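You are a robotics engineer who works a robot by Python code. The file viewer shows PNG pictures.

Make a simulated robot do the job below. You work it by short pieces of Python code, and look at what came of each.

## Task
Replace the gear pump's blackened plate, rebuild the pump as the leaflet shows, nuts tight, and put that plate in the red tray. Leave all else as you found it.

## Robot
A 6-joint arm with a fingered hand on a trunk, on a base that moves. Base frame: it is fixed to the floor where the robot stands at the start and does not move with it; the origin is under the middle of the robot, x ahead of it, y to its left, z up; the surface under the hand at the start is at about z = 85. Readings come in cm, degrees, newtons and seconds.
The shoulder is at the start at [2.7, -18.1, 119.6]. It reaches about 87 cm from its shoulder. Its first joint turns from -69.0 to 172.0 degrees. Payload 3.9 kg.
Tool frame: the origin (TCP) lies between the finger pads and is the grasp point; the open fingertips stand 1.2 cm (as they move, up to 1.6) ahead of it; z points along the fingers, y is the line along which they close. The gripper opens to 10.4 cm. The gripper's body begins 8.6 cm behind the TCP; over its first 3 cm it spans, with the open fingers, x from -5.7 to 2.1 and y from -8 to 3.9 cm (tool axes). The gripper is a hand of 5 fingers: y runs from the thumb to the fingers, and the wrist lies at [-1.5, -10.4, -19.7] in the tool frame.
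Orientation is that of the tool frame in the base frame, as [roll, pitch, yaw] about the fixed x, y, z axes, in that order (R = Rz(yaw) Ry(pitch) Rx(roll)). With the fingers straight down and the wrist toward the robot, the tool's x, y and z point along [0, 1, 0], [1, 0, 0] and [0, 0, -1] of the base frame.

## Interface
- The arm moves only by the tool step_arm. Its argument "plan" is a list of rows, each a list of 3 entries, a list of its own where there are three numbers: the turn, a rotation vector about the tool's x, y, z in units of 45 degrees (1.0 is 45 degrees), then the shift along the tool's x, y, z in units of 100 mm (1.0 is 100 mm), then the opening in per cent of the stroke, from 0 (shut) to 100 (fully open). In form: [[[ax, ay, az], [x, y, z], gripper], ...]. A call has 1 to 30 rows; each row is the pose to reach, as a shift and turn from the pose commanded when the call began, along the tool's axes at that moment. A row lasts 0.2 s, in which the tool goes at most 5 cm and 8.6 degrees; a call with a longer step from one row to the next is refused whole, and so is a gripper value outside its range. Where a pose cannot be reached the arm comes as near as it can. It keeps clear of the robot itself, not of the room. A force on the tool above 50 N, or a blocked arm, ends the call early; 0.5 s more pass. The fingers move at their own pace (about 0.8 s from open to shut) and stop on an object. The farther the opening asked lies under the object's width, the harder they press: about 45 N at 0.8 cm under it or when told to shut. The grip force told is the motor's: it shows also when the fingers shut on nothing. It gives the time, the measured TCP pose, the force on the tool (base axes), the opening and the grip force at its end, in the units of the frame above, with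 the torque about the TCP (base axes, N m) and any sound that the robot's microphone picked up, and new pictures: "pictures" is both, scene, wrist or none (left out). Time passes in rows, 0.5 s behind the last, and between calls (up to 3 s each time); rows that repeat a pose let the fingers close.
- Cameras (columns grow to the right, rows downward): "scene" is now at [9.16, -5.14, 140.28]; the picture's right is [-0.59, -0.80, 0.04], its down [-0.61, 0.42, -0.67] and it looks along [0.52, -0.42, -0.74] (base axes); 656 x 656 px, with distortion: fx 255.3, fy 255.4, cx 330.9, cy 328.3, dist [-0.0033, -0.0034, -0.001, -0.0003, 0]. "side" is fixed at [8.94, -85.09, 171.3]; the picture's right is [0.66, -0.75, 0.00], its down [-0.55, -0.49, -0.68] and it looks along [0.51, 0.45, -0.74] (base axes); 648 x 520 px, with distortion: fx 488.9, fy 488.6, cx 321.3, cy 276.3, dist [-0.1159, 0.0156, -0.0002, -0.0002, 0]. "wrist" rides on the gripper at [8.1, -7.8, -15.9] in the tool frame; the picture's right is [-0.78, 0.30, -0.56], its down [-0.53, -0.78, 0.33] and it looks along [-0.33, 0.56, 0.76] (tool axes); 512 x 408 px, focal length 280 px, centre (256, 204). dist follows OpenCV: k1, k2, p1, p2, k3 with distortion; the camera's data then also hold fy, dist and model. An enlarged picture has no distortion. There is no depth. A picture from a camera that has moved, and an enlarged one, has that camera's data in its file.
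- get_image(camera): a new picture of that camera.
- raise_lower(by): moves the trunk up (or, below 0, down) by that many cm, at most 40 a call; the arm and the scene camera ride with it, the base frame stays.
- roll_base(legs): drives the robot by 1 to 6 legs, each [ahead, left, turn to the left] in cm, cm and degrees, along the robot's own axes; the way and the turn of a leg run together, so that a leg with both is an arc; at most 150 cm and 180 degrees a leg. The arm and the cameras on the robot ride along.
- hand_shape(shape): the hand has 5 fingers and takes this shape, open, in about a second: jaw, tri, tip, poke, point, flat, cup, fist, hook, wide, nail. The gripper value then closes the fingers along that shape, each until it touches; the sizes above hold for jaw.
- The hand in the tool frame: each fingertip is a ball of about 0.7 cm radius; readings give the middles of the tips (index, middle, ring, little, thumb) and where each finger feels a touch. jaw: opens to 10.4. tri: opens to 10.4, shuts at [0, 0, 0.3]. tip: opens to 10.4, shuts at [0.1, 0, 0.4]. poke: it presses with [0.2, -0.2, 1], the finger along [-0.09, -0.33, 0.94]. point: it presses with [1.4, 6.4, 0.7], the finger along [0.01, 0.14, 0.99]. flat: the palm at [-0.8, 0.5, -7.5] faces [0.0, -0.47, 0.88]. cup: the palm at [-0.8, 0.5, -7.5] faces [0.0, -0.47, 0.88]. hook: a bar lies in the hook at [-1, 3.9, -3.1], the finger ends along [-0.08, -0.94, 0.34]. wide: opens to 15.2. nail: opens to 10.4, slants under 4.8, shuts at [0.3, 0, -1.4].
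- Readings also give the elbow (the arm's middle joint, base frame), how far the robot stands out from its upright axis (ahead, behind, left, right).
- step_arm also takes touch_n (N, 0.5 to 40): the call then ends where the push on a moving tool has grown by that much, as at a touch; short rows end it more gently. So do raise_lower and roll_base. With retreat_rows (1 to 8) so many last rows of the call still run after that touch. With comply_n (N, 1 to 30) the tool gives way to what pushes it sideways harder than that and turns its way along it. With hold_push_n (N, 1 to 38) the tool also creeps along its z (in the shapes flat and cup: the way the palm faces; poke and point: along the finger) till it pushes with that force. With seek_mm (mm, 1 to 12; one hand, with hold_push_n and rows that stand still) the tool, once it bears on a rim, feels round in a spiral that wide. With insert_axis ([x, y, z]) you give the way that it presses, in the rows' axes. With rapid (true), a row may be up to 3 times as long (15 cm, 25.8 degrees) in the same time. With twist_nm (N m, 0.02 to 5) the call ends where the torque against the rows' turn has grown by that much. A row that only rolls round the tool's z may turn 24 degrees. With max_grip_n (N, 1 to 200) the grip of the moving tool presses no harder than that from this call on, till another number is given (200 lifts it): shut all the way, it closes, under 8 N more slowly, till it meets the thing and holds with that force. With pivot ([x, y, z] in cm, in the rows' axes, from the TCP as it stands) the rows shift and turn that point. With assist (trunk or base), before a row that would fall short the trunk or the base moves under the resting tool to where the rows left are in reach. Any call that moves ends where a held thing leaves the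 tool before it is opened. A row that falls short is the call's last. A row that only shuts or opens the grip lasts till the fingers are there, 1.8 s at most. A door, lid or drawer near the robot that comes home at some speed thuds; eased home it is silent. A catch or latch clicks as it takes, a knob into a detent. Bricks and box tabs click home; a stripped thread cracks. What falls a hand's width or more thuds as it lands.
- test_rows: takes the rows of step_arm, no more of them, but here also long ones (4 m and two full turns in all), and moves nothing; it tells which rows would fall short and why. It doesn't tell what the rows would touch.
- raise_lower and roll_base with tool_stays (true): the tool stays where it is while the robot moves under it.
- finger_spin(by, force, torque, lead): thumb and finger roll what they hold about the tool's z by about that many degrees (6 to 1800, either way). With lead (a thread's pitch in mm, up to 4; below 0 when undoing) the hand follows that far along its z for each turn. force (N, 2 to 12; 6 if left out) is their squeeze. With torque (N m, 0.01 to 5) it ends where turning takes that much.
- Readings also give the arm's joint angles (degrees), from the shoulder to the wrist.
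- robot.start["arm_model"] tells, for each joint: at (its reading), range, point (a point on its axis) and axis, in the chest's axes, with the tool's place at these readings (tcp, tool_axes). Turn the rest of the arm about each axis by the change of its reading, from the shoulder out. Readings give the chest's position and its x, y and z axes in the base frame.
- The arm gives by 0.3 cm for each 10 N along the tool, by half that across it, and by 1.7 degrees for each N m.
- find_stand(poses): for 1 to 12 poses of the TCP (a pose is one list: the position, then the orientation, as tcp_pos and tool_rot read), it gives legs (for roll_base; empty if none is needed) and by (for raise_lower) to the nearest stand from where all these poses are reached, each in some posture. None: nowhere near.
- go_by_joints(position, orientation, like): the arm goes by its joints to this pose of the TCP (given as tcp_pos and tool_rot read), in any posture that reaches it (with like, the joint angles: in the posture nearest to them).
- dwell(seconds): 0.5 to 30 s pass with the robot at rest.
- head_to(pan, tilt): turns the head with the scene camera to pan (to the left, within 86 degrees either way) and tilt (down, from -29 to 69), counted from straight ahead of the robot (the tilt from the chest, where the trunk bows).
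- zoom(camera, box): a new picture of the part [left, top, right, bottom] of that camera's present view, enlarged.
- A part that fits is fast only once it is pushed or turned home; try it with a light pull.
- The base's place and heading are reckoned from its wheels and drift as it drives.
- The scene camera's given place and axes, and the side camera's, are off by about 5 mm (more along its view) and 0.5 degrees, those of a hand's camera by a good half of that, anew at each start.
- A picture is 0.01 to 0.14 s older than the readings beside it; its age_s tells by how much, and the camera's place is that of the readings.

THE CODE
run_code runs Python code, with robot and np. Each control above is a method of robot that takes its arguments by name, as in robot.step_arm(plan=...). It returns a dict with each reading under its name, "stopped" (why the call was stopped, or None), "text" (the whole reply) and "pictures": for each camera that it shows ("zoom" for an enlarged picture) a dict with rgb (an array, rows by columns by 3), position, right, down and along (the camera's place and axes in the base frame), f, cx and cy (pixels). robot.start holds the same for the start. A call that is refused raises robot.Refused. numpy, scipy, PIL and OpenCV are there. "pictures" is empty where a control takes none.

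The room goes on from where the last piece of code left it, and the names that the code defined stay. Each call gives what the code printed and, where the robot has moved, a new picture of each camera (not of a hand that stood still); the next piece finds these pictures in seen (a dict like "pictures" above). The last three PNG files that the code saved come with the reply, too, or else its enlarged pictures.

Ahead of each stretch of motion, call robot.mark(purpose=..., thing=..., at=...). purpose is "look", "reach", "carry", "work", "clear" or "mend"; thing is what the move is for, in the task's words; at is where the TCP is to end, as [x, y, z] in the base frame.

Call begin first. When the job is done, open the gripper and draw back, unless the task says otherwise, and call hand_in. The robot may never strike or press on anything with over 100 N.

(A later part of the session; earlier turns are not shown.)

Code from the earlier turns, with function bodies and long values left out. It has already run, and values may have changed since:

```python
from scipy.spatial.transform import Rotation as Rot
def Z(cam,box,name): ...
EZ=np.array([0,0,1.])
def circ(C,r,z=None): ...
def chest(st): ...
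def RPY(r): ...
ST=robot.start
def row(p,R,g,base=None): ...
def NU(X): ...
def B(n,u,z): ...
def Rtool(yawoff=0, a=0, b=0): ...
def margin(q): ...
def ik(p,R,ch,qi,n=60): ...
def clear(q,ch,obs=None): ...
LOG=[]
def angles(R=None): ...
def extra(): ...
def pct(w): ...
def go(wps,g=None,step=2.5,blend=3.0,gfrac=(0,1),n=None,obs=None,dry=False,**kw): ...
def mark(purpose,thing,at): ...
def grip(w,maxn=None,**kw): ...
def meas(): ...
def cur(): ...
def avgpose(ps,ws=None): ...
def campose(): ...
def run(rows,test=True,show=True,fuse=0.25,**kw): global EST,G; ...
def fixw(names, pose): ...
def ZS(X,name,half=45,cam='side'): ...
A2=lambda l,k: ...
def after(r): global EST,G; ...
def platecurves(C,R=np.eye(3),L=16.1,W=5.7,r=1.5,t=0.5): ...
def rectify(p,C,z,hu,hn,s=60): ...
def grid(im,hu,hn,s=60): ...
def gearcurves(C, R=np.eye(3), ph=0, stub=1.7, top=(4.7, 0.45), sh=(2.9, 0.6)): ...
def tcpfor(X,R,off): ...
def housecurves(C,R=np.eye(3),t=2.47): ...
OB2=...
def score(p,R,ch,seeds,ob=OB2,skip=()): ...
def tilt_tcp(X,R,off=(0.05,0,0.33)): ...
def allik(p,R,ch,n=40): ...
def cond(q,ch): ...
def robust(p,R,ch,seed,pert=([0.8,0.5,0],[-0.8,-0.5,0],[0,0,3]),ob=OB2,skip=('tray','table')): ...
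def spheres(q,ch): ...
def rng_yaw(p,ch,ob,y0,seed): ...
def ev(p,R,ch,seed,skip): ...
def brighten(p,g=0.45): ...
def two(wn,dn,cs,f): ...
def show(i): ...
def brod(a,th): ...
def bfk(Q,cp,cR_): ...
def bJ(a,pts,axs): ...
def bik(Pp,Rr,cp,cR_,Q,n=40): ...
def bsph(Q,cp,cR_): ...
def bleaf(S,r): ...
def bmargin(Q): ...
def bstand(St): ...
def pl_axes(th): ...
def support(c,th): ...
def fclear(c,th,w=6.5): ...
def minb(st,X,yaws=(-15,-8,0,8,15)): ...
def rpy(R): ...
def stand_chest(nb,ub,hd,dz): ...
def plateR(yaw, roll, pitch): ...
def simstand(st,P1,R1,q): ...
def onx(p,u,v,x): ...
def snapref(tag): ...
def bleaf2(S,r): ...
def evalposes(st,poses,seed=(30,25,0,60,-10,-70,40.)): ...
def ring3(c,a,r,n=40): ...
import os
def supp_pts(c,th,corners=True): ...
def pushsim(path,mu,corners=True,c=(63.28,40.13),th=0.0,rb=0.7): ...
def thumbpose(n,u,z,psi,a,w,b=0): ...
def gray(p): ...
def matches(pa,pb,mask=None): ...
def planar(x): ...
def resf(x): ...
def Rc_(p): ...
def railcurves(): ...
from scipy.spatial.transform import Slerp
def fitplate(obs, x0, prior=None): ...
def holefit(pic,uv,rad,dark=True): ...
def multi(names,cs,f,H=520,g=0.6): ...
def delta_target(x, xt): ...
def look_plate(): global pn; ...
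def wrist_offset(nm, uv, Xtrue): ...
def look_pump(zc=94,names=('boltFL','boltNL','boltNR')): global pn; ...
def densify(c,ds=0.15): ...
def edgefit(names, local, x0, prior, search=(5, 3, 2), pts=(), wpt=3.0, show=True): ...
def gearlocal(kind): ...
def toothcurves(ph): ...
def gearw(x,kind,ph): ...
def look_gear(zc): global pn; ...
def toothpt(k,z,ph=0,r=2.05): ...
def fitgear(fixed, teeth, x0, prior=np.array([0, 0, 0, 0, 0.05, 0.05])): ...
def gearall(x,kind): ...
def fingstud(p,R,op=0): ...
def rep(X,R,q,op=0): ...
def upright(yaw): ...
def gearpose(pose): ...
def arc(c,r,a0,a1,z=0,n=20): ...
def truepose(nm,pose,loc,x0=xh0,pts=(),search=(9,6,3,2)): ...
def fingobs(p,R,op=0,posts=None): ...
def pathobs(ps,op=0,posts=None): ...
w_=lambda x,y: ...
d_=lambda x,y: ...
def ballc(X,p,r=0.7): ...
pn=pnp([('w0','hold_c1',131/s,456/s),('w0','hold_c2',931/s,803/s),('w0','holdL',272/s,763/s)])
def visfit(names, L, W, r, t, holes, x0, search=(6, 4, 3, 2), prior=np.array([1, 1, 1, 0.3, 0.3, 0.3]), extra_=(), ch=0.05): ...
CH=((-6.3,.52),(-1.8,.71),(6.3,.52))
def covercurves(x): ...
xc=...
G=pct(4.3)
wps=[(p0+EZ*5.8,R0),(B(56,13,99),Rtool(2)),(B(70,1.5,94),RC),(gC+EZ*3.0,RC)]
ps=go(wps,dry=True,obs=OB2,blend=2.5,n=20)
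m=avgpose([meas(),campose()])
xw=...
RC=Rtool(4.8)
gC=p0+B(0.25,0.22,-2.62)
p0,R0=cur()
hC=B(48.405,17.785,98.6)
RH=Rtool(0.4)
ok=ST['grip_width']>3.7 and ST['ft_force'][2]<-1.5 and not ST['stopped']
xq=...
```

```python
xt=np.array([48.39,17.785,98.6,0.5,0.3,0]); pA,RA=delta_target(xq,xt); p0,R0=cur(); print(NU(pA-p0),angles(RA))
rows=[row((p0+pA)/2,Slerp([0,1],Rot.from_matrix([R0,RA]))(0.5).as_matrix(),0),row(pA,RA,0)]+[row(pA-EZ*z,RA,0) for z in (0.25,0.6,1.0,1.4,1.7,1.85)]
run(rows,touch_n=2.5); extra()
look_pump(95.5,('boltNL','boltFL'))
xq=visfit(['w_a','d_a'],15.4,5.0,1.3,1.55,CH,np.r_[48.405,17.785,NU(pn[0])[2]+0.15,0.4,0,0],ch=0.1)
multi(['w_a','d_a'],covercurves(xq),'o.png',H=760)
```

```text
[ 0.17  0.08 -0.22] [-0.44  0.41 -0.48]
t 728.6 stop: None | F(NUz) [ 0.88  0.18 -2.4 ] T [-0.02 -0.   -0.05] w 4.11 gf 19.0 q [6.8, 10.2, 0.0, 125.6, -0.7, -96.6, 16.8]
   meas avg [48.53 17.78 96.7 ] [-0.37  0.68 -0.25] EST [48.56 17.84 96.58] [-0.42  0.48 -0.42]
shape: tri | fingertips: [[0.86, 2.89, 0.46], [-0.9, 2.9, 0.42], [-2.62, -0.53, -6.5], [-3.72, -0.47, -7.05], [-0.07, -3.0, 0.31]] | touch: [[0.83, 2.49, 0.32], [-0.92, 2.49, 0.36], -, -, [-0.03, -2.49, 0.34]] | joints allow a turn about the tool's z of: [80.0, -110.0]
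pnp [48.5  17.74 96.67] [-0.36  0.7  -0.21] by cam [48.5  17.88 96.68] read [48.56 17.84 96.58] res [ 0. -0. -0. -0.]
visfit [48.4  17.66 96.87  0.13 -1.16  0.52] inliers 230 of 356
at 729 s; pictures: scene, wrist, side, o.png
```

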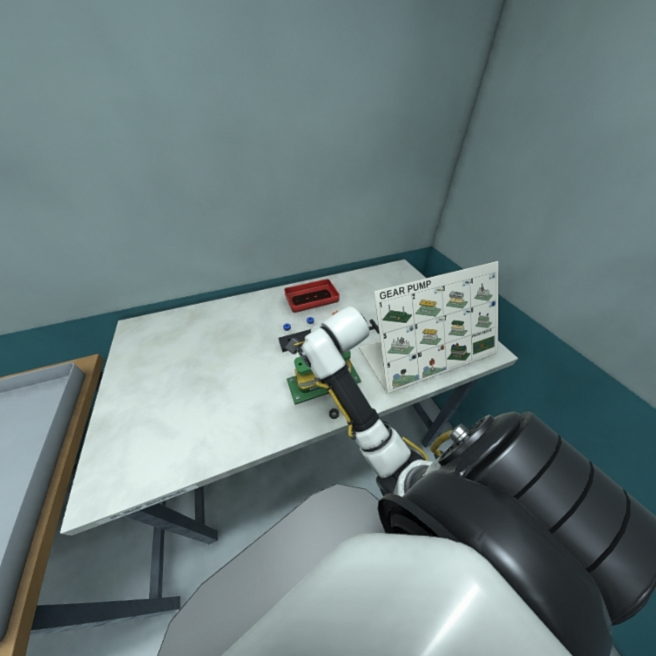

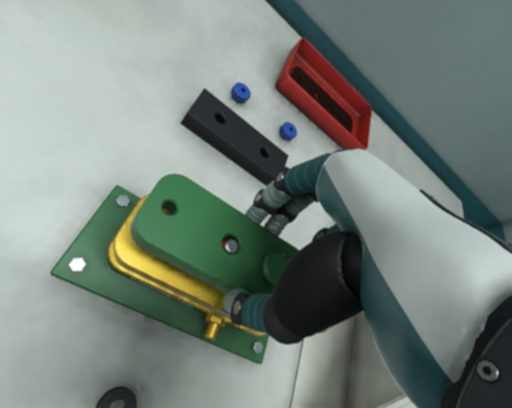

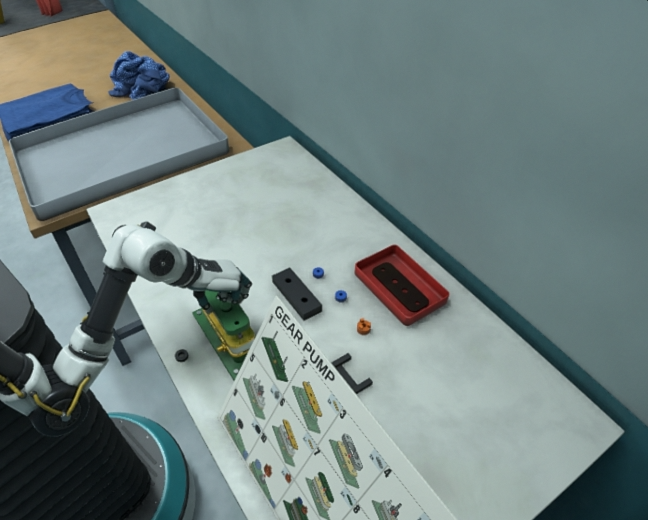

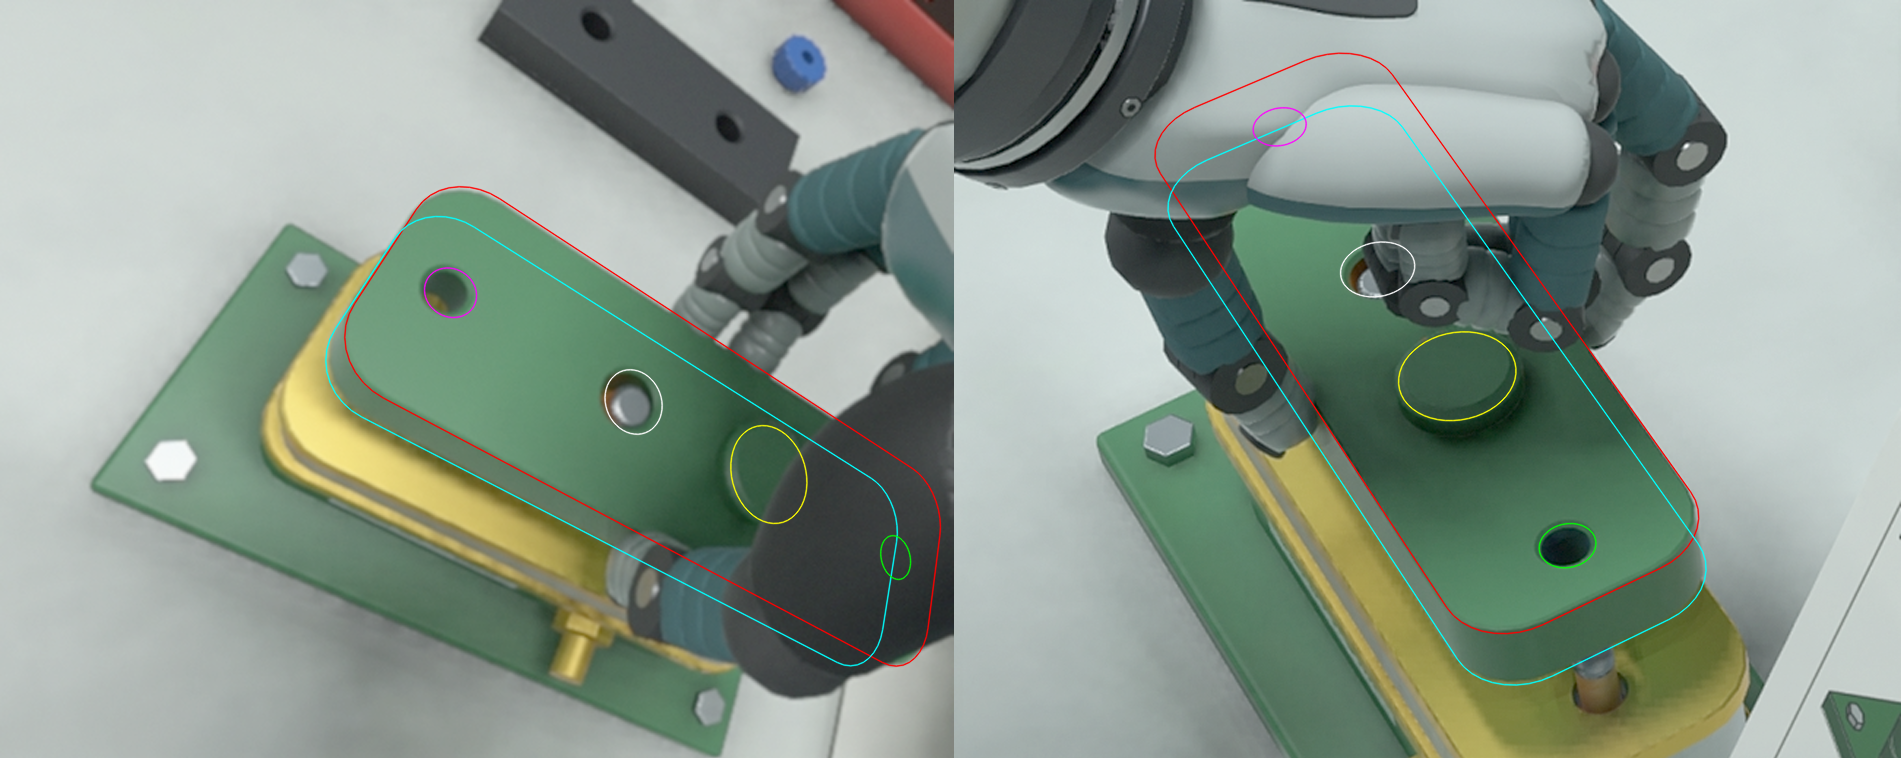

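```python
xq[4]=-0.5; xq[5]=0.3
xt=np.array([48.41,17.785,96.7,0.35,0,0]); pA,RA=delta_target(xq,xt); p0,R0=cur(); print(NU(pA-p0),angles(RA))
rows=[row((p0+pA)/2,Slerp([0,1],Rot.from_matrix([R0,RA]))(0.5).as_matrix(),0),row(pA,RA,0)]+[row(pA-EZ*z,RA,0) for z in (0.15,0.3,0.5,0.7,0.95,1.2,1.4,1.6,1.85,2.1,2.3,2.5,2.65,2.8,2.95)]
run(rows,touch_n=4); extra()
look_pump(94,('boltNL','boltFL'))
xq=visfit(['w_a','d_a'],15.4,5.0,1.3,1.55,CH,np.r_[48.405,17.785,NU(pn[0])[2]+0.15,0.4,0,0],ch=0.1)
multi(['w_a','d_a'],covercurves(xq),'o.png',H=760)
```

```text
[ 0.01  0.13 -0.17] [-0.21  0.17  0.07]
t 732.4 stop: stopped in row 17: the force on the tool changed by as much as was asked; the commanded pose now lies on the row's line, as far along as the tool got | F(NUz) [ 0.67  0.96 -0.7 ] T [ 0.    0.05 -0.04] w 3.6 gf 18.8 q [3.4, 10.4, 0.0, 123.4, -0.7, -90.4, 17.7]
   meas avg [48.59 17.84 94.01] [-0.4   0.19  0.31] EST [48.59 17.84 94.01] [-0.4   0.19  0.31]
shape: tri | fingertips: [[0.78, 2.5, 0.4], [-1.08, 2.66, 0.4], [-2.73, -0.43, -6.48], [-3.6, -0.55, -7.14], [-0.03, -2.74, 0.28]] | touch: [[0.77, 2.37, 0.42], [-0.76, 2.37, 0.73], -, -, [0.03, -2.61, 0.34]] | joints allow a turn about the tool's z of: [80.0, -110.0] | stopped in row 17: the force on the tool changed by as much as was asked; the commanded pose now lies on the row's line, as far along as the tool got
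pnp [48.56 17.91 94.  ] [-0.3   0.21  0.33] by cam [48.62 17.78 93.96] read [48.59 17.84 94.01] res [ 0.    0.01  0.   -0.01]
visfit [48.42 17.84 94.03  0.1  -0.04 -0.35] inliers 273 of 378
at 732 s; pictures: scene, wrist, side, o.png
```

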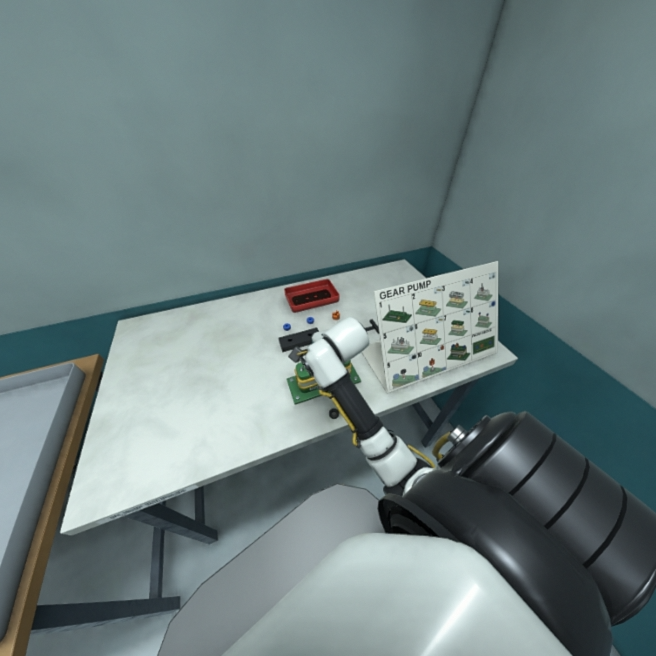

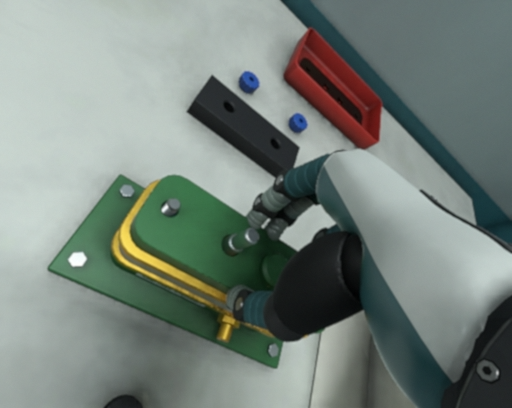

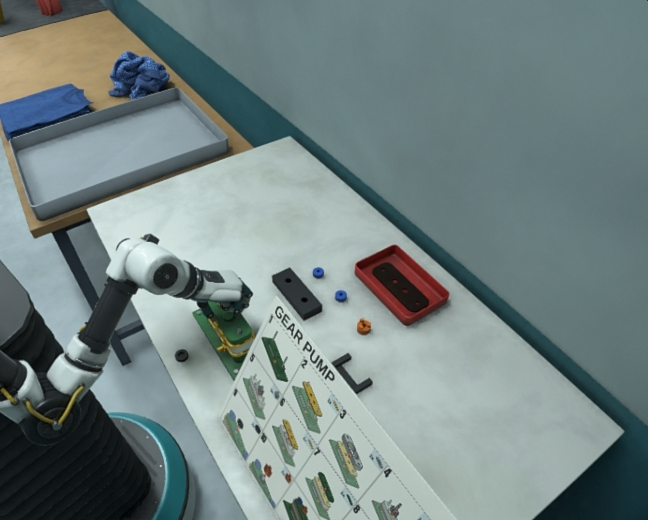

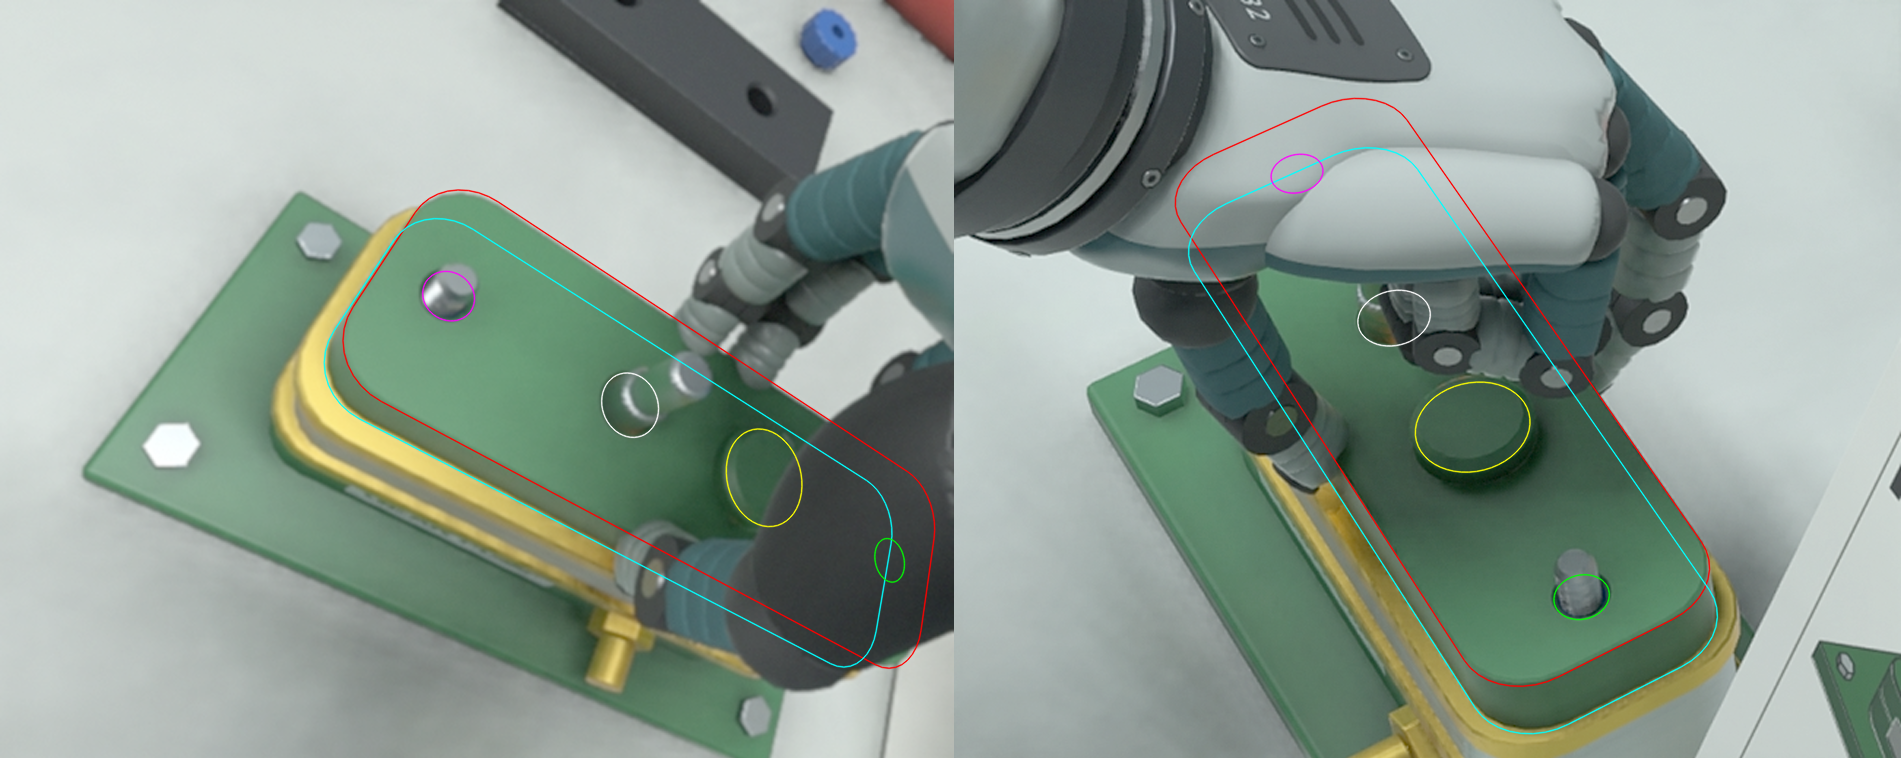

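```python
for l in LOG:
    if 60<l['t']<325 and l.get('shape') in('tip','nail','tri','jaw'):
        t=[x for x in l['text'].split('\n') if not x.startswith(('t:','tcp_pos','tool_rot','ft_force','torque:','grip_width','grip_force','joint','elbow','trunk travel','stands out','chest','head pan','robot x','shape','fingertips','touch','mean force'))]
        p=NU(l['tcp_pos']); print(l['t'],l['shape'],p,round(angles(RPY(l['tool_rot']))[0]),'w',l['grip_width'],'gf',l['grip_force'],'Fz',l['ft_force'][2],'Tz',l['torque'][2],' '.join(t)[:230])
```

```text
61.4 nail [50.23 16.19 96.46] 0 w 0.0 gf 6.2 Fz 0.1 Tz 0.01 
62.3 nail [50.26 16.16 96.43] 0 w 0.0 gf 5.9 Fz 4.5 Tz -0.01 
64.6 nail [50.55 16.08 96.15] 0 w 0.0 gf 6.4 Fz -0.3 Tz 0.03 
65.7 nail [50.82 15.96 96.16] 0 w 0.0 gf 6.5 Fz 0.6 Tz -0.01 
67.2 nail [51.1  15.62 96.1 ] 0 w 0.0 gf 5.7 Fz -0.2 Tz -0.04 
68.7 nail [51.16 15.83 96.28] 0 w 1.12 gf 0.1 Fz -0.6 Tz 0.05 
71.1 nail [48.23 11.39 99.22] 10 w 4.68 gf 0.0 Fz 0.1 Tz 0.02 
72.0 tip [48.23 11.38 99.24] 10 w 9.67 gf 0.2 Fz 0.2 Tz 0.02 
73.9 tip [48.29 11.65 95.54] 10 w 4.13 gf 4.5 Fz 0.4 Tz -0.03 
134.1 tip [48.48 11.36 95.86] 80 w 2.8 gf 0.3 Fz -0.3 Tz 0.0 fingers rolled: -360.0 strokes: 6
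136.9 tip [48.33 11.59 95.39] 12 w 3.33 gf 0.1 Fz -0.4 Tz 0.01 
138.5 tip [48.38 11.61 95.42] 12 w 2.02 gf 28.3 Fz 0.1 Tz 0.0 
139.4 tip [48.4  11.62 95.43] 18 w 1.98 gf 28.0 Fz 0.3 Tz -0.03 
140.3 tip [48.33 11.54 95.43] 26 w 1.98 gf 28.1 Fz 0.5 Tz 0.0 
141.3 tip [48.36 11.53 95.45] 37 w 1.94 gf 28.3 Fz -1.4 Tz -0.03 
142.7 tip [48.39 11.55 95.4 ] 68 w 1.93 gf 28.1 Fz 0.1 Tz -0.04 
143.3 tip [48.36 11.55 95.43] 68 w 1.93 gf 27.5 Fz -3.8 Tz -0.05 
146.8 tip [48.29 11.49 95.6 ] 72 w 2.2 gf 14.4 Fz -6.2 Tz -0.07 
150.5 tip [48.52 11.53 95.51] 72 w 2.45 gf 13.9 Fz -3.1 Tz -0.02 
154.1 tip [48.22 11.33 95.64] 72 w 2.0 gf 14.0 Fz -3.9 Tz -0.04 
157.8 tip [48.41 11.52 95.55] 72 w 2.15 gf 14.1 Fz -4.7 Tz -0.02 
161.6 tip [48.42 11.47 95.58] 72 w 2.09 gf 14.3 Fz -5.3 Tz -0.03 
165.2 tip [48.4  11.48 95.56] 78 w 2.12 gf 14.1 Fz -5.6 Tz -0.05 
169.1 tip [48.42 11.46 95.66] 78 w 2.22 gf 14.1 Fz -3.7 Tz 0.03 
172.8 tip [48.25 11.56 95.7 ] 78 w 2.06 gf 14.5 Fz -4.7 Tz -0.02 
176.6 tip [48.33 11.46 95.66] 78 w 2.11 gf 14.2 Fz -4.8 Tz -0.01 
180.5 tip [48.3  11.55 95.8 ] 78 w 2.11 gf 14.0 Fz -4.3 Tz -0.05 
184.4 tip [48.35 11.57 95.85] 78 w 2.14 gf 14.2 Fz -3.4 Tz -0.02 
188.0 tip [48.36 11.5  95.85] 78 w 2.29 gf 14.3 Fz -3.0 Tz -0.01 
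191.8 tip [48.34 11.48 95.83] 78 w 2.15 gf 14.3 Fz -5.6 Tz 0.0 
195.3 tip [48.19 11.56 95.79] 78 w 2.29 gf 14.0 Fz -4.3 Tz -0.08 
199.3 tip [48.44 11.61 95.91] 78 w 2.18 gf 14.3 Fz -3.8 Tz -0.04 
202.8 tip [48.28 11.54 95.87] 78 w 2.12 gf 14.2 Fz -4.6 Tz -0.04 
206.4 tip [48.24 11.53 95.9 ] 78 w 2.21 gf 13.6 Fz -2.1 Tz -0.08 
210.3 tip [48.42 11.53 96.21] 79 w 1.99 gf 13.7 Fz -0.5 Tz 0.0 
215.9 tip [74.4  13.01 87.04] 0 w 2.09 gf 9.8 Fz 0.1 Tz 0.0 
217.8 tip [74.47 13.08 86.38] 0 w 2.17 gf 9.0 Fz 1.3 Tz -0.05 stopped in row 7: the force on the tool changed by as much as was asked; the commanded pose now lies on the row's line, as far along as the tool got
219.9 tip [74.37 13.11 89.16] 0 w 3.68 gf 0.1 Fz 0.2 Tz -0.03 
224.5 tip [48.45 23.99 95.6 ] -58 w 3.73 gf 0.1 Fz -0.3 Tz 0.02 
226.1 tip [48.34 24.13 95.56] -58 w 2.01 gf 19.7 Fz 0.8 Tz 0.06 
227.0 tip [48.32 24.15 95.54] -55 w 2.13 gf 12.5 Fz 1.3 Tz 0.02 
228.0 tip [48.31 24.1  95.52] -51 w 2.09 gf 27.8 Fz -0.9 Tz -0.02 
228.9 tip [48.3  24.09 95.51] -45 w 1.89 gf 20.8 Fz 2.0 Tz -0.03 
230.8 tip [48.3  24.19 95.46] 25 w 2.05 gf 14.1 Fz -0.9 Tz 0.02 
235.7 tip [48.27 24.19 95.48] 25 w 2.18 gf 13.8 Fz -1.0 Tz 0.0 
240.6 tip [48.27 24.15 95.44] 25 w 1.92 gf 13.7 Fz -0.2 Tz -0.02 
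245.5 tip [48.17 24.01 95.58] 25 w 2.13 gf 13.8 Fz 0.7 Tz -0.03 
250.8 tip [48.32 24.06 95.7 ] 25 w 2.08 gf 14.1 Fz 1.3 Tz -0.03 
255.3 tip [48.24 23.76 95.44] 25 w 2.04 gf 13.6 Fz -1.2 Tz -0.03 
260.4 tip [48.41 24.22 95.68] 25 w 2.18 gf 13.0 Fz -0.3 Tz -0.04 
264.9 tip [48.43 24.21 95.72] 25 w 1.9 gf 14.0 Fz 0.0 Tz -0.04 
270.3 tip [48.46 24.21 95.81] 25 w 2.21 gf 13.8 Fz -0.6 Tz -0.04 
276.1 tip [48.34 24.21 95.82] 25 w 2.05 gf 9.9 Fz -1.1 Tz -0.02 
281.1 tip [48.3  24.16 95.93] 25 w 1.9 gf 14.4 Fz -3.9 Tz -0.04 
285.5 tip [48.29 24.17 95.9 ] 25 w 2.07 gf 14.5 Fz -3.8 Tz -0.02 
290.0 tip [48.29 24.16 95.94] 25 w 2.09 gf 14.1 Fz -4.3 Tz -0.03 
294.1 tip [48.27 24.15 95.95] 25 w 2.08 gf 13.9 Fz -3.0 Tz -0.03 
298.3 tip [48.19 24.24 96.09] 25 w 2.37 gf 14.3 Fz -5.1 Tz 0.0 
302.6 tip [48.32 24.21 95.98] 25 w 1.91 gf 14.1 Fz -3.9 Tz -0.02 
307.1 tip [48.43 24.07 96.09] 25 w 2.03 gf 13.7 Fz -3.7 Tz -0.03 
311.4 tip [48.32 24.25 96.43] 25 w 2.26 gf 13.5 Fz 0.6 Tz 0.02 
317.3 tip [74.49 22.11 87.56] 0 w 2.2 gf 9.9 Fz -0.6 Tz 0.02 
319.4 tip [74.37 22.06 86.48] 0 w 2.27 gf 9.8 Fz 1.0 Tz 0.0 stopped in row 8: the force on the tool changed by as much as was asked; the commanded pose now lies on the row's line, as far along as the tool got
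321.7 tip [74.31 22.03 89.25] 0 w 4.32 gf 0.0 Fz -0.7 Tz -0.02
at 732 s; pictures: none, as the robot has not moved
```

```python
def nutlocal(): return [circ([0,0,0],0.42),circ([0,0,0],1.33),circ([0,0,-1.72],1.36)]
def nutw(x): return [B(*x[:3])+c@plateR(*x[3:]).T for c in nutlocal()]
ZS(B(74.4,17.5,86.5),'d1',30); ZS(B(74.4,17.5,86.5),'s1',20,'scene')
NUT={}
for k,u in (('L',13.04),('R',22.01)):
    NUT[k]=edgefit(['d1','s1'],nutlocal()[:2],np.array([74.45,u,86.79,0,0,0]),np.array([1,1,300,50,50,50]),search=(12,8,4,2))
multi(['d1','s1'],nutw(NUT['L'])+nutw(NUT['R']),'o.png',H=700)
ch=chest(ST)
for k,c in (('L',B(48.36,11.49,95.6)),('R',B(48.45,24.08,95.6))):
    q=np.array(ST['joint angles'])
    for yaw in list(range(0,-101,-10))+[0]+list(range(10,101,10)):
        if yaw==0: q=np.array(ST['joint angles'])
        q,e=ik(c,Rtool(yaw),ch,q,100); cl=clear(q,ch,OB2)
        print(k,yaw,'e',round(e,2),np.round(q),'m',round(margin(q)),{kk:cl[kk][0] for kk in('leaf','col')},fingobs(c,Rtool(yaw),0.1,{'shaft':(48.4,15.98,96.67,0.45)}))
```

```text
edgefit [74.2  13.03 86.68  0.    0.   -0.  ] inliers 76 of 121
edgefit [74.52 22.03 86.67  0.    0.   -0.  ] inliers 76 of 123
L 0 e 0.0 [ 10.  -7.   0. 120. -16. -93.   8.] m 16 {'leaf': 16.0, 'col': -6.0} {'shaft': np.float64(2.51)}
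L -10 e 0.0 [ 10. -11.   0. 118. -25. -91.  14.] m 12 {'leaf': 15.8, 'col': -6.0} {'shaft': np.float64(2.52)}
L -20 e 0.0 [ 11. -15.   0. 115. -34. -91.  22.] m 8 {'leaf': 15.4, 'col': -6.0} {'shaft': np.float64(2.58)}
L -30 e 0.0 [ 12. -17.   0. 112. -41. -91.  31.] m 6 {'leaf': 15.1, 'col': -6.0} {'shaft': np.float64(2.6)}
L -40 e 0.0 [ 14. -18.   0. 108. -47. -93.  40.] m 5 {'leaf': 15.0, 'col': -6.0} {'shaft': np.float64(2.24)}
L -50 e 0.0 [ 16. -19.   0. 104. -52. -97.  50.] m 4 {'leaf': 14.9, 'col': -6.0} {'shaft': np.float64(1.61)}
L -60 e 0.0 [  18.  -19.    0.  100.  -56. -101.   59.] m 4 {'leaf': 14.8, 'col': -6.0} {'shaft': np.float64(0.98)}
L -70 e 0.0 [  21.  -18.    0.   95.  -57. -106.   69.] m 5 {'leaf': 14.9, 'col': -6.0} {'shaft': np.float64(0.36)}
L -80 e 0.0 [  24.  -17.    0.   91.  -58. -112.   78.] m 3 {'leaf': 15.2, 'col': -4.7} {'shaft': np.float64(-0.18)}
L -90 e 0.95 [  26.  -16.    0.   86.  -56. -116.   88.] m 0 {'leaf': 15.4, 'col': -3.6} {'shaft': np.float64(-0.44)}
L -100 e 3.99 [  29.  -15.    0.   82.  -54. -116.   98.] m 0 {'leaf': 15.7, 'col': -2.2} {'shaft': np.float64(-0.2)}
L 0 e 0.0 [ 10.  -7.   0. 120. -16. -93.   8.] m 16 {'leaf': 16.0, 'col': -6.0} {'shaft': np.float64(2.51)}
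L 10 e 0.0 [  9.  -2.   0. 122.  -5. -94.   2.] m 21 {'leaf': 16.0, 'col': -5.7} {'shaft': np.float64(2.59)}
L 20 e 0.0 [  9.   3.   0. 123.   6. -95.  -2.] m 20 {'leaf': 15.4, 'col': -2.7} {'shaft': np.float64(2.73)}
L 30 e 0.0 [  9.   9.   0. 124.  17. -95.  -7.] m 20 {'leaf': 14.9, 'col': 0.5} {'shaft': np.float64(2.66)}
L 40 e 0.0 [  9.  14.   0. 123.  27. -94. -12.] m 21 {'leaf': 13.9, 'col': 3.1} {'shaft': np.float64(2.12)}
L 50 e 0.0 [ 10.  18.   0. 121.  37. -94. -18.] m 21 {'leaf': 12.3, 'col': 4.9} {'shaft': np.float64(1.57)}
L 60 e 0.0 [ 12.  22.   0. 119.  46. -95. -25.] m 20 {'leaf': 10.7, 'col': 6.2} {'shaft': np.float64(1.05)}
L 70 e 0.0 [ 14.  24.   0. 116.  53. -97. -33.] m 18 {'leaf': 9.4, 'col': 7.1} {'shaft': np.float64(0.58)}
L 80 e 0.0 [  17.   24.    0.  112.   59. -101.  -41.] m 14 {'leaf': 8.5, 'col': 7.5} {'shaft': np.float64(0.25)}
L 90 e 0.0 [  20.   24.    0.  108.   63. -106.  -50.] m 9 {'leaf': 8.0, 'col': 7.5} {'shaft': np.float64(0.13)}
L 100 e 0.0 [  23.   22.    0.  104.   65. -112.  -59.] m 3 {'leaf': 8.2, 'col': 7.4} {'shaft': np.float64(0.23)}
R 0 e 0.0 [ -4.  34.   0. 126.  17. -85.  33.] m 18 {'leaf': 3.4, 'col': 10.0} {'shaft': np.float64(7.16)}
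R -10 e 0.0 [ -0.  27.   0. 125.   7. -91.  35.] m 19 {'leaf': 3.6, 'col': 7.5} {'shaft': np.float64(6.71)}
R -20 e 0.0 [  3.  20.   0. 123.  -3. -95.  38.] m 20 {'leaf': 3.2, 'col': 5.3} {'shaft': np.float64(6.14)}
R -30 e 0.0 [  5.  14.   0. 120. -12. -99.  42.] m 16 {'leaf': 2.8, 'col': 3.2} {'shaft': np.float64(5.56)}
R -40 e 0.0 [   8.   10.    0.  117.  -20. -102.   47.] m 13 {'leaf': 2.5, 'col': 1.3} {'shaft': np.float64(4.99)}
R -50 e 0.0 [  11.    7.    0.  113.  -27. -105.   53.] m 10 {'leaf': 2.6, 'col': -0.1} {'shaft': np.float64(4.46)}
R -60 e 0.0 [  13.    5.    0.  109.  -32. -108.   60.] m 7 {'leaf': 2.3, 'col': -0.8} {'shaft': np.float64(3.99)}
R -70 e 0.0 [  16.    4.    0.  105.  -36. -112.   67.] m 3 {'leaf': 2.3, 'col': -0.9} {'shaft': np.float64(3.62)}
R -80 e 0.36 [  19.    3.    0.  101.  -38. -116.   75.] m 0 {'leaf': 2.6, 'col': -0.4} {'shaft': np.float64(3.38)}
R -90 e 2.77 [  22.    3.    0.   96.  -39. -116.   84.] m 0 {'leaf': 2.9, 'col': 0.1} {'shaft': np.float64(3.3)}
R -100 e 5.34 [  25.    3.    0.   92.  -39. -116.   92.] m 0 {'leaf': 3.4, 'col': 0.8} {'shaft': np.float64(3.39)}
R 0 e 0.0 [ -4.  34.   0. 126.  17. -85.  33.] m 18 {'leaf': 3.4, 'col': 10.0} {'shaft': np.float64(7.16)}
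R 10 e 0.0 [ -7.  43.   0. 126.  28. -77.  29.] m 18 {'leaf': 3.5, 'col': 12.6} {'shaft': np.float64(6.79)}
R 20 e 0.0 [ -9.  51.   0. 126.  37. -69.  23.] m 18 {'leaf': 3.7, 'col': 14.4} {'shaft': np.float64(6.33)}
R 30 e 0.0 [-10.  57.   0. 124.  47. -62.  15.] m 20 {'leaf': 3.0, 'col': 15.9} {'shaft': np.float64(5.68)}
R 40 e 0.0 [-10.  61.   0. 122.  58. -59.   3.] m 22 {'leaf': 2.4, 'col': 16.7} {'shaft': np.float64(5.01)}
R 50 e 0.0 [ -7.  62.   0. 119.  68. -60. -11.] m 25 {'leaf': 2.0, 'col': 17.0} {'shaft': np.float64(4.35)}
R 60 e 0.0 [ -3.  60.   0. 115.  77. -65. -25.] m 29 {'leaf': 1.6, 'col': 16.7} {'shaft': np.float64(3.75)}
R 70 e 0.0 [  3.  57.   0. 111.  82. -73. -38.] m 33 {'leaf': 0.8, 'col': 16.1} {'shaft': np.float64(3.26)}
R 80 e 0.0 [  8.  54.   0. 107.  85. -83. -49.] m 32 {'leaf': -0.2, 'col': 15.3} {'shaft': np.float64(2.95)}
R 90 e 0.0 [ 13.  50.   0. 103.  86. -92. -58.] m 23 {'leaf': -0.9, 'col': 14.6} {'shaft': np.float64(2.86)}
R 100 e 0.0 [  18.   46.    0.   98.   85. -102.  -67.] m 13 {'leaf': -1.1, 'col': 13.9} {'shaft': np.float64(3.02)}
at 732 s; pictures: o.png
```

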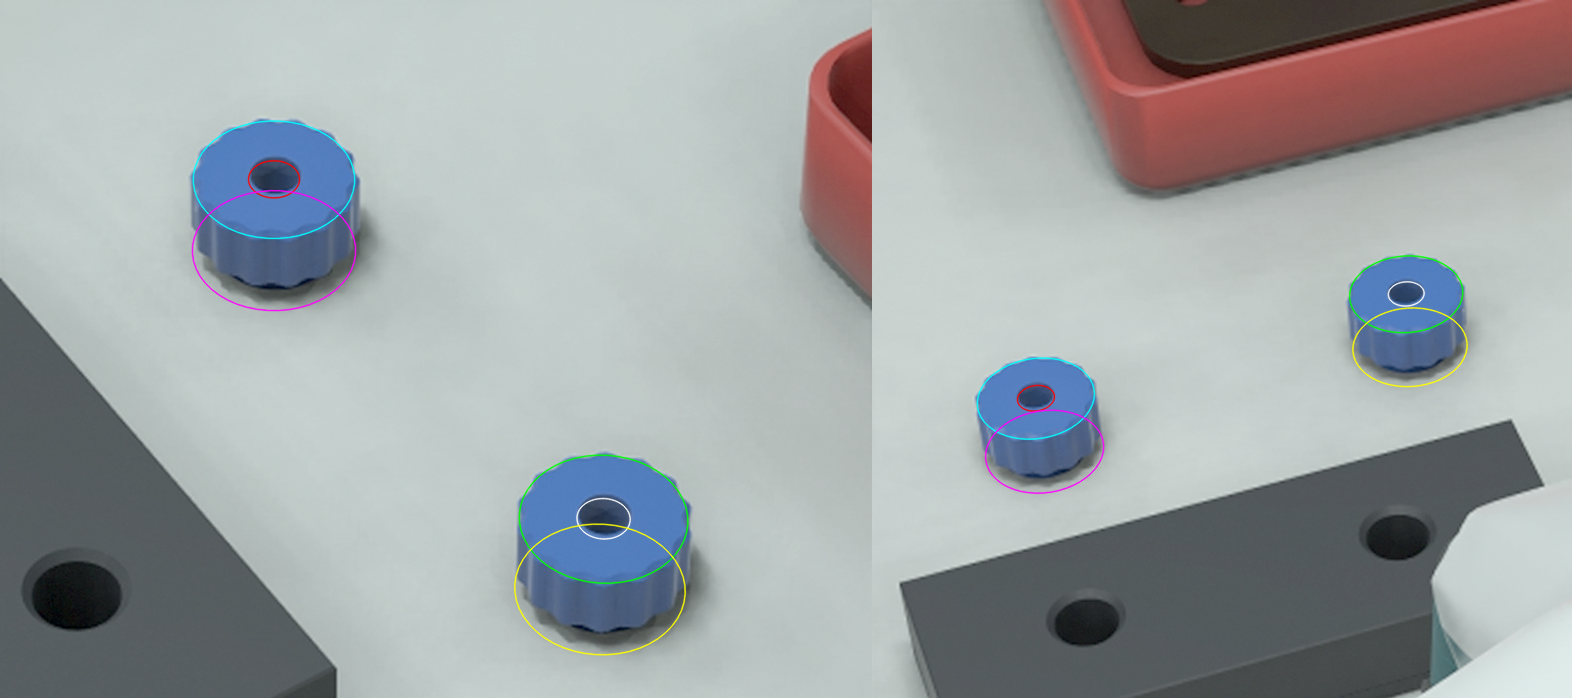

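```python
for k,c in (('L',B(48.36,11.49,95.5)),('R',B(48.45,24.08,95.5))):
    for ys in (range(0,-71,-5),range(0,81,5)):
        rows=[row(c+EZ*3,Rtool(10),G)]+[row(c,Rtool(y),G) for y in ys]
        print(k,list(ys)[-1],robot.test_rows(plan=rows)['text'].split('\n')[0][:260])
```

```text
L -70 would fall short: row 4, 5, 6, 7, 8, 9, 10, 11, 12, 13, 14, 15, 16 (row 4: the arm would meet the robot's body; short by 0.0 cm and 5.0 degrees; the last pose is in reach with the trunk moved by 5.0 cm; with assist the robot looks for a place from which the ro
L 80 every row is in reach
R -70 every row is in reach
R 80 every row is in reach
at 732 s; pictures: scene, wrist, side
```

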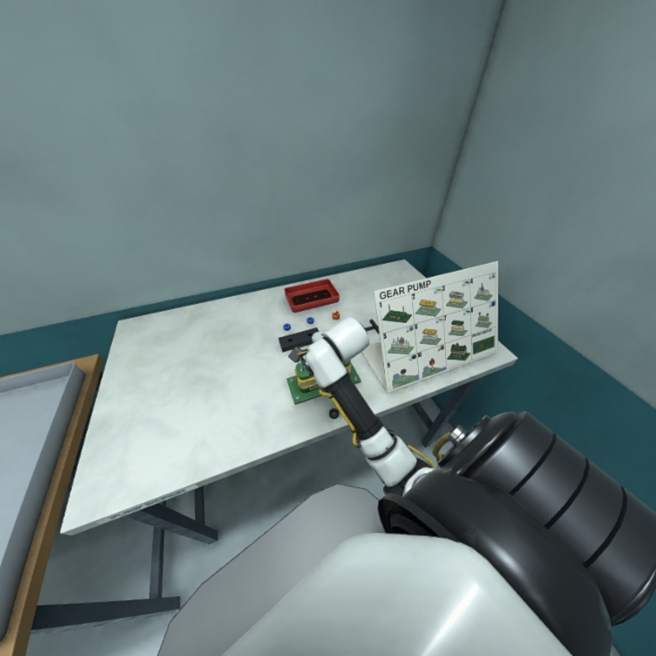

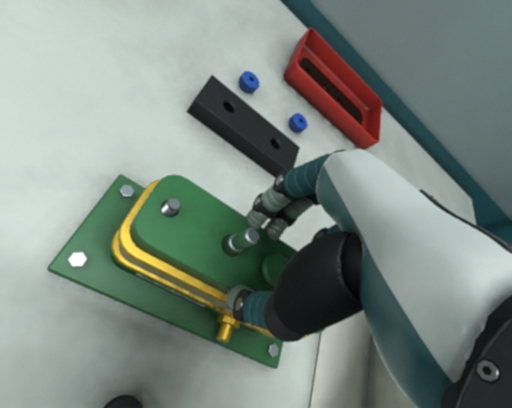

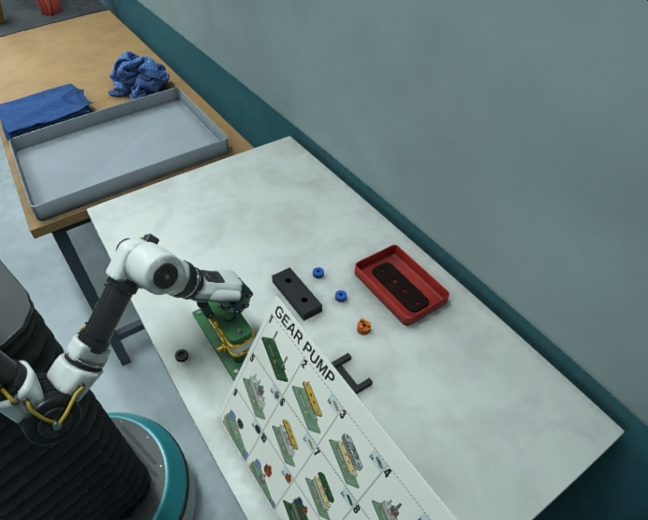

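```python
p0,R0=cur(); mark('clear','green cover',p0+EZ*4); G=pct(3.7)
run([row(p0,R0,pct(4.4)),row(p0+EZ*0.1,R0,pct(5.2)),row(p0+EZ*0.4,R0,pct(5.9)),row(p0+EZ*1.3,R0,pct(6.0)),row(p0+EZ*2.8,R0,pct(6.0))]); extra()
RN=Rtool(10); gN=B(74.2,13.03,86.45)
wps=[(p0+EZ*4.8,R0),(B(56,16.5,99),Rtool(4)),(B(71,13.4,95),RN),(gN+EZ*4.6,RN)]
ps=go(wps,dry=True,obs=OB2,blend=2.5,n=18); pathobs(ps,1.5)
mark('reach','left nut',gN)
go(wps,obs=OB2,blend=2.5,n=18,g=pct(7),gfrac=(0.4,1))
after(robot.hand_shape(shape='tip')); G=100
Z('wrist',[150,180,310,308],'w1'); m=avgpose([meas(),campose()]); fixw(['w1'],m)
xw=edgefit(['w1'],nutlocal()[:2],NUT['L'],np.array([1,1,300,50,50,50]),search=(14,8,4,2))
multi(['w1'],nutw(xw),'o.png',H=600); print(NU(m[0]),NU(B(*xw[:3])-m[0]))
ZS(B(48.4,17.8,92),'d2',40)
```

```text
t 734.5 stop: None | F(NUz) [-0.35 -0.53 -0.2 ] T [0.01 0.01 0.  ] w 5.95 gf 0.0 q [6.7, 10.8, 0.0, 125.9, 0.0, -96.2, 17.4]
   meas avg [48.64 17.74 96.87] [-0.37  0.2   0.23] EST [48.6  17.82 96.83] [-0.39  0.19  0.29]
shape: tri | fingertips: [[0.78, 3.74, 0.37], [-0.92, 3.64, 0.41], [-2.56, -0.76, -5.6], [-3.65, -0.82, -6.15], [-0.01, -3.76, 0.25]] | joints allow a turn about the tool's z of: [80.0, -110.0]
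check: margin 16.1 max dq 7.6 {'leaf': (9.8, 'palm'), 'stud': (7.2, 'palm'), 'gear': (0.7, 'palm'), 'table': (9.8, 'palm'), 'tray': (7.2, 'palm'), 'col': (1.9, 'elbow')} q end [ 51.   7.   0.  44.   5. -58.  -1.]
every row is in reach
{'studL': (np.float64(5.77), 4), 'studR': (np.float64(6.31), 0), 'shaft': (np.float64(1.26), 4)}
check: margin 16.1 max dq 7.6 {'leaf': (9.8, 'palm'), 'stud': (7.2, 'palm'), 'gear': (0.7, 'palm'), 'table': (9.8, 'palm'), 'tray': (7.2, 'palm'), 'col': (1.9, 'elbow')} q end [ 51.   7.   0.  44.   5. -58.  -1.]
t 739.2 stop: None | F(NUz) [ 1.04  0.03 -0.5 ] T [-0.01  0.02  0.  ] w 7.03 gf 0.1 q [50.0, 7.5, 0.0, 46.4, 5.0, -59.3, -0.6]
   meas avg [74.12 13.2  90.95] [10.14  0.22 -0.32] EST [74.18 13.07 91.03] [10.03  0.05 -0.08]
t 740.1 stop: None | F(NUz) [-0.97 -0.16  0.2 ] T [-0.    0.02 -0.01] w 10.01 gf 0.1 q [50.1, 7.5, 0.0, 46.3, 5.0, -59.3, -0.5]
   EST [74.19 13.18 91.01] [10.14  0.21 -0.31]
shape: tip | fingertips: [[0.1, 5.81, 0.22], [-0.82, -0.37, -4.18], [-2.56, -0.76, -5.6], [-3.65, -0.82, -6.15], [0.07, -5.96, 0.17]]
edgefit [74.23 13.22 86.68  0.    0.   -0.  ] inliers 34 of 68
[74.19 13.18 91.01] [ 0.04  0.05 -4.34]
at 740 s; pictures: scene, wrist, side, o.png, d2.png
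```

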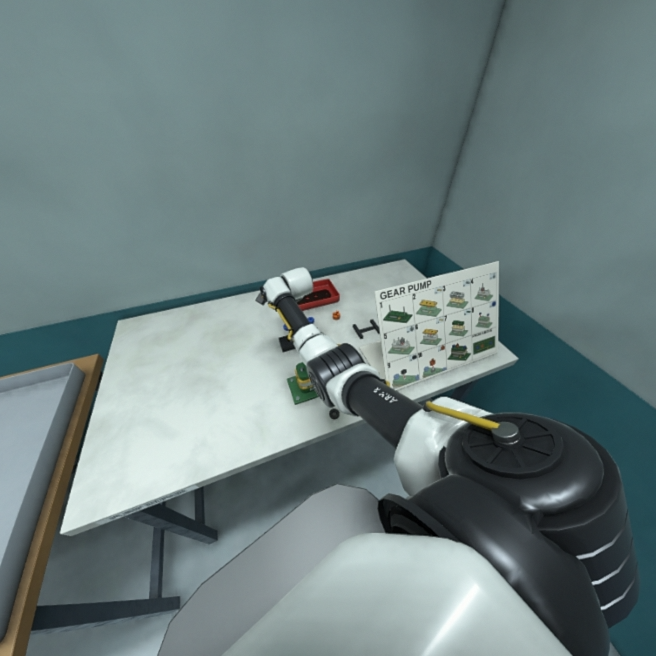

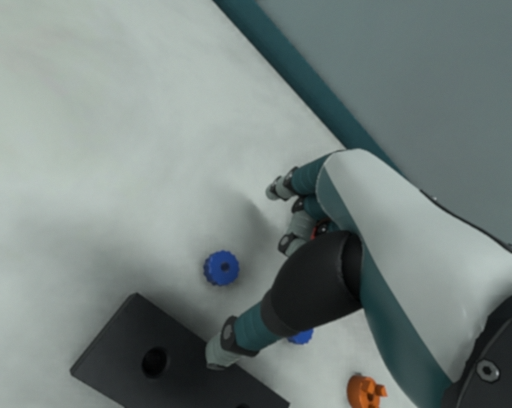

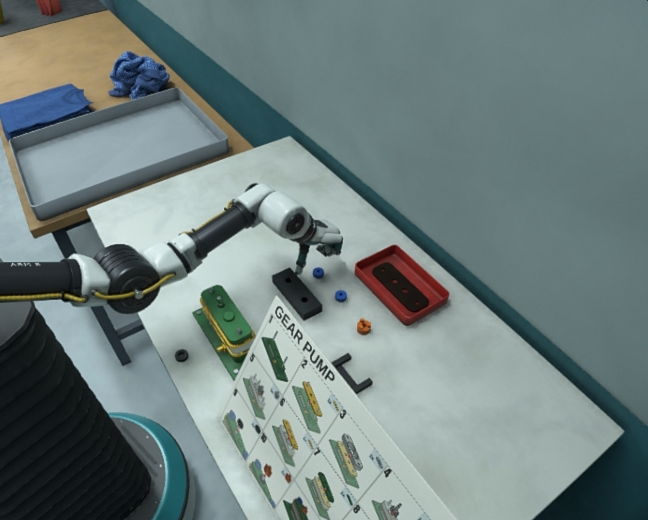

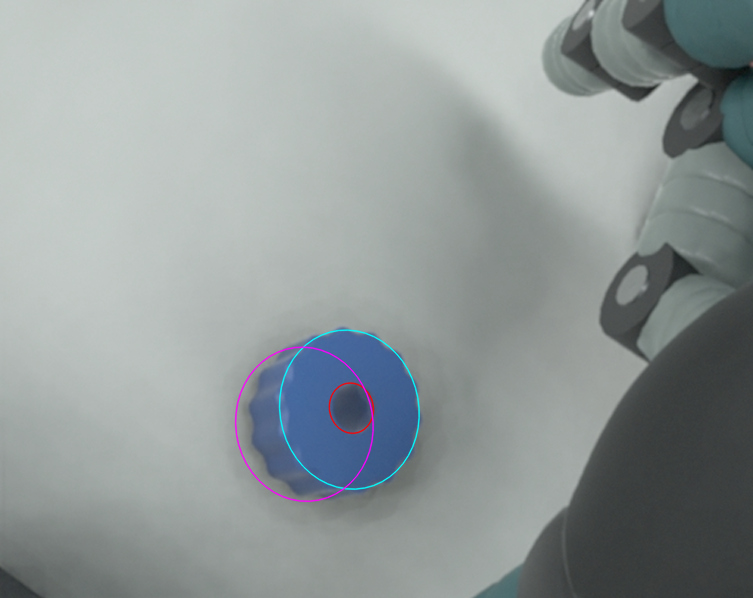

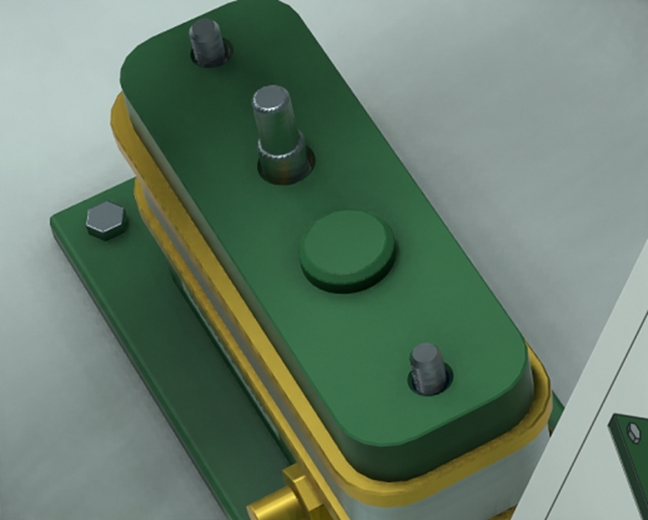

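```python
p0,R0=cur(); gN=p0+B(0.04,0.06,0); gN[2]=86.45
go([(gN*[1,1,0]+[0,0,88.5],RN),(gN,RN)],g=pct(3.6),gfrac=(0,0.55),n=10,touch_n=3,obs=OB2,blend=0.8); extra()
if not ST['stopped']: grip(0,11); extra()
Z('wrist',[190,205,300,293],'w1'); ZS(B(74.2,13,86.5),'d1',20); m=avgpose([meas(),campose()]); fixw(['w1'],m)
multi(['w1','d1'],[],'o.png',H=540)
```

```text
check: margin 30.1 max dq 2.5 {'leaf': (16.3, 'wrist'), 'stud': (9.7, 'fore'), 'gear': (-1.2, 'palm'), 'table': (5.2, 'palm'), 'tray': (3.0, 'palm'), 'col': (10.0, 'upper')} q end [ 53.   7.   0.  32.   5. -48.  -2.]
t 742.9 stop: None | F(NUz) [ 0.12 -0.34 -1.  ] T [-0.01  0.    0.02] w 3.41 gf 0.1 q [51.3, 7.2, 0.0, 35.7, 5.5, -49.4, -1.5]
   meas avg [74.12 13.24 86.47] [10.07 -0.11  0.11] EST [74.21 13.24 86.46] [10.02 -0.03  0.03]
shape: tip | fingertips: [[-0.01, 2.48, 0.42], [-0.76, -0.37, -4.69], [-2.56, -0.7, -5.48], [-3.61, -0.79, -6.07], [-0.05, -2.58, 0.35]] | joints allow a turn about the tool's z of: [40.0, -10.0]
t 744.3 stop: None | F(NUz) [0.05 0.19 0.3 ] T [0.01 0.03 0.  ] w 2.22 gf 10.9 q [51.2, 7.2, 0.0, 35.7, 5.6, -49.4, -1.5]
   meas avg [74.11 13.24 86.44] [10.08 -0.12  0.1 ] EST [74.21 13.24 86.46] [10.02 -0.03  0.03]
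mean force: [-0.03, -0.07, 0.03] | shape: tip | fingertips: [[0.08, 1.82, 0.51], [-0.72, -0.37, -5.25], [-2.5, -0.75, -6.11], [-3.58, -0.65, -6.61], [0.11, -1.7, 0.32]] | touch: [[0.04, 1.4, 0.39], -, -, -, [-0.11, -1.21, 0.32]] | joints allow a turn about the tool's z of: [40.0, -10.0]
at 744 s; pictures: scene, wrist, side, o.png
```

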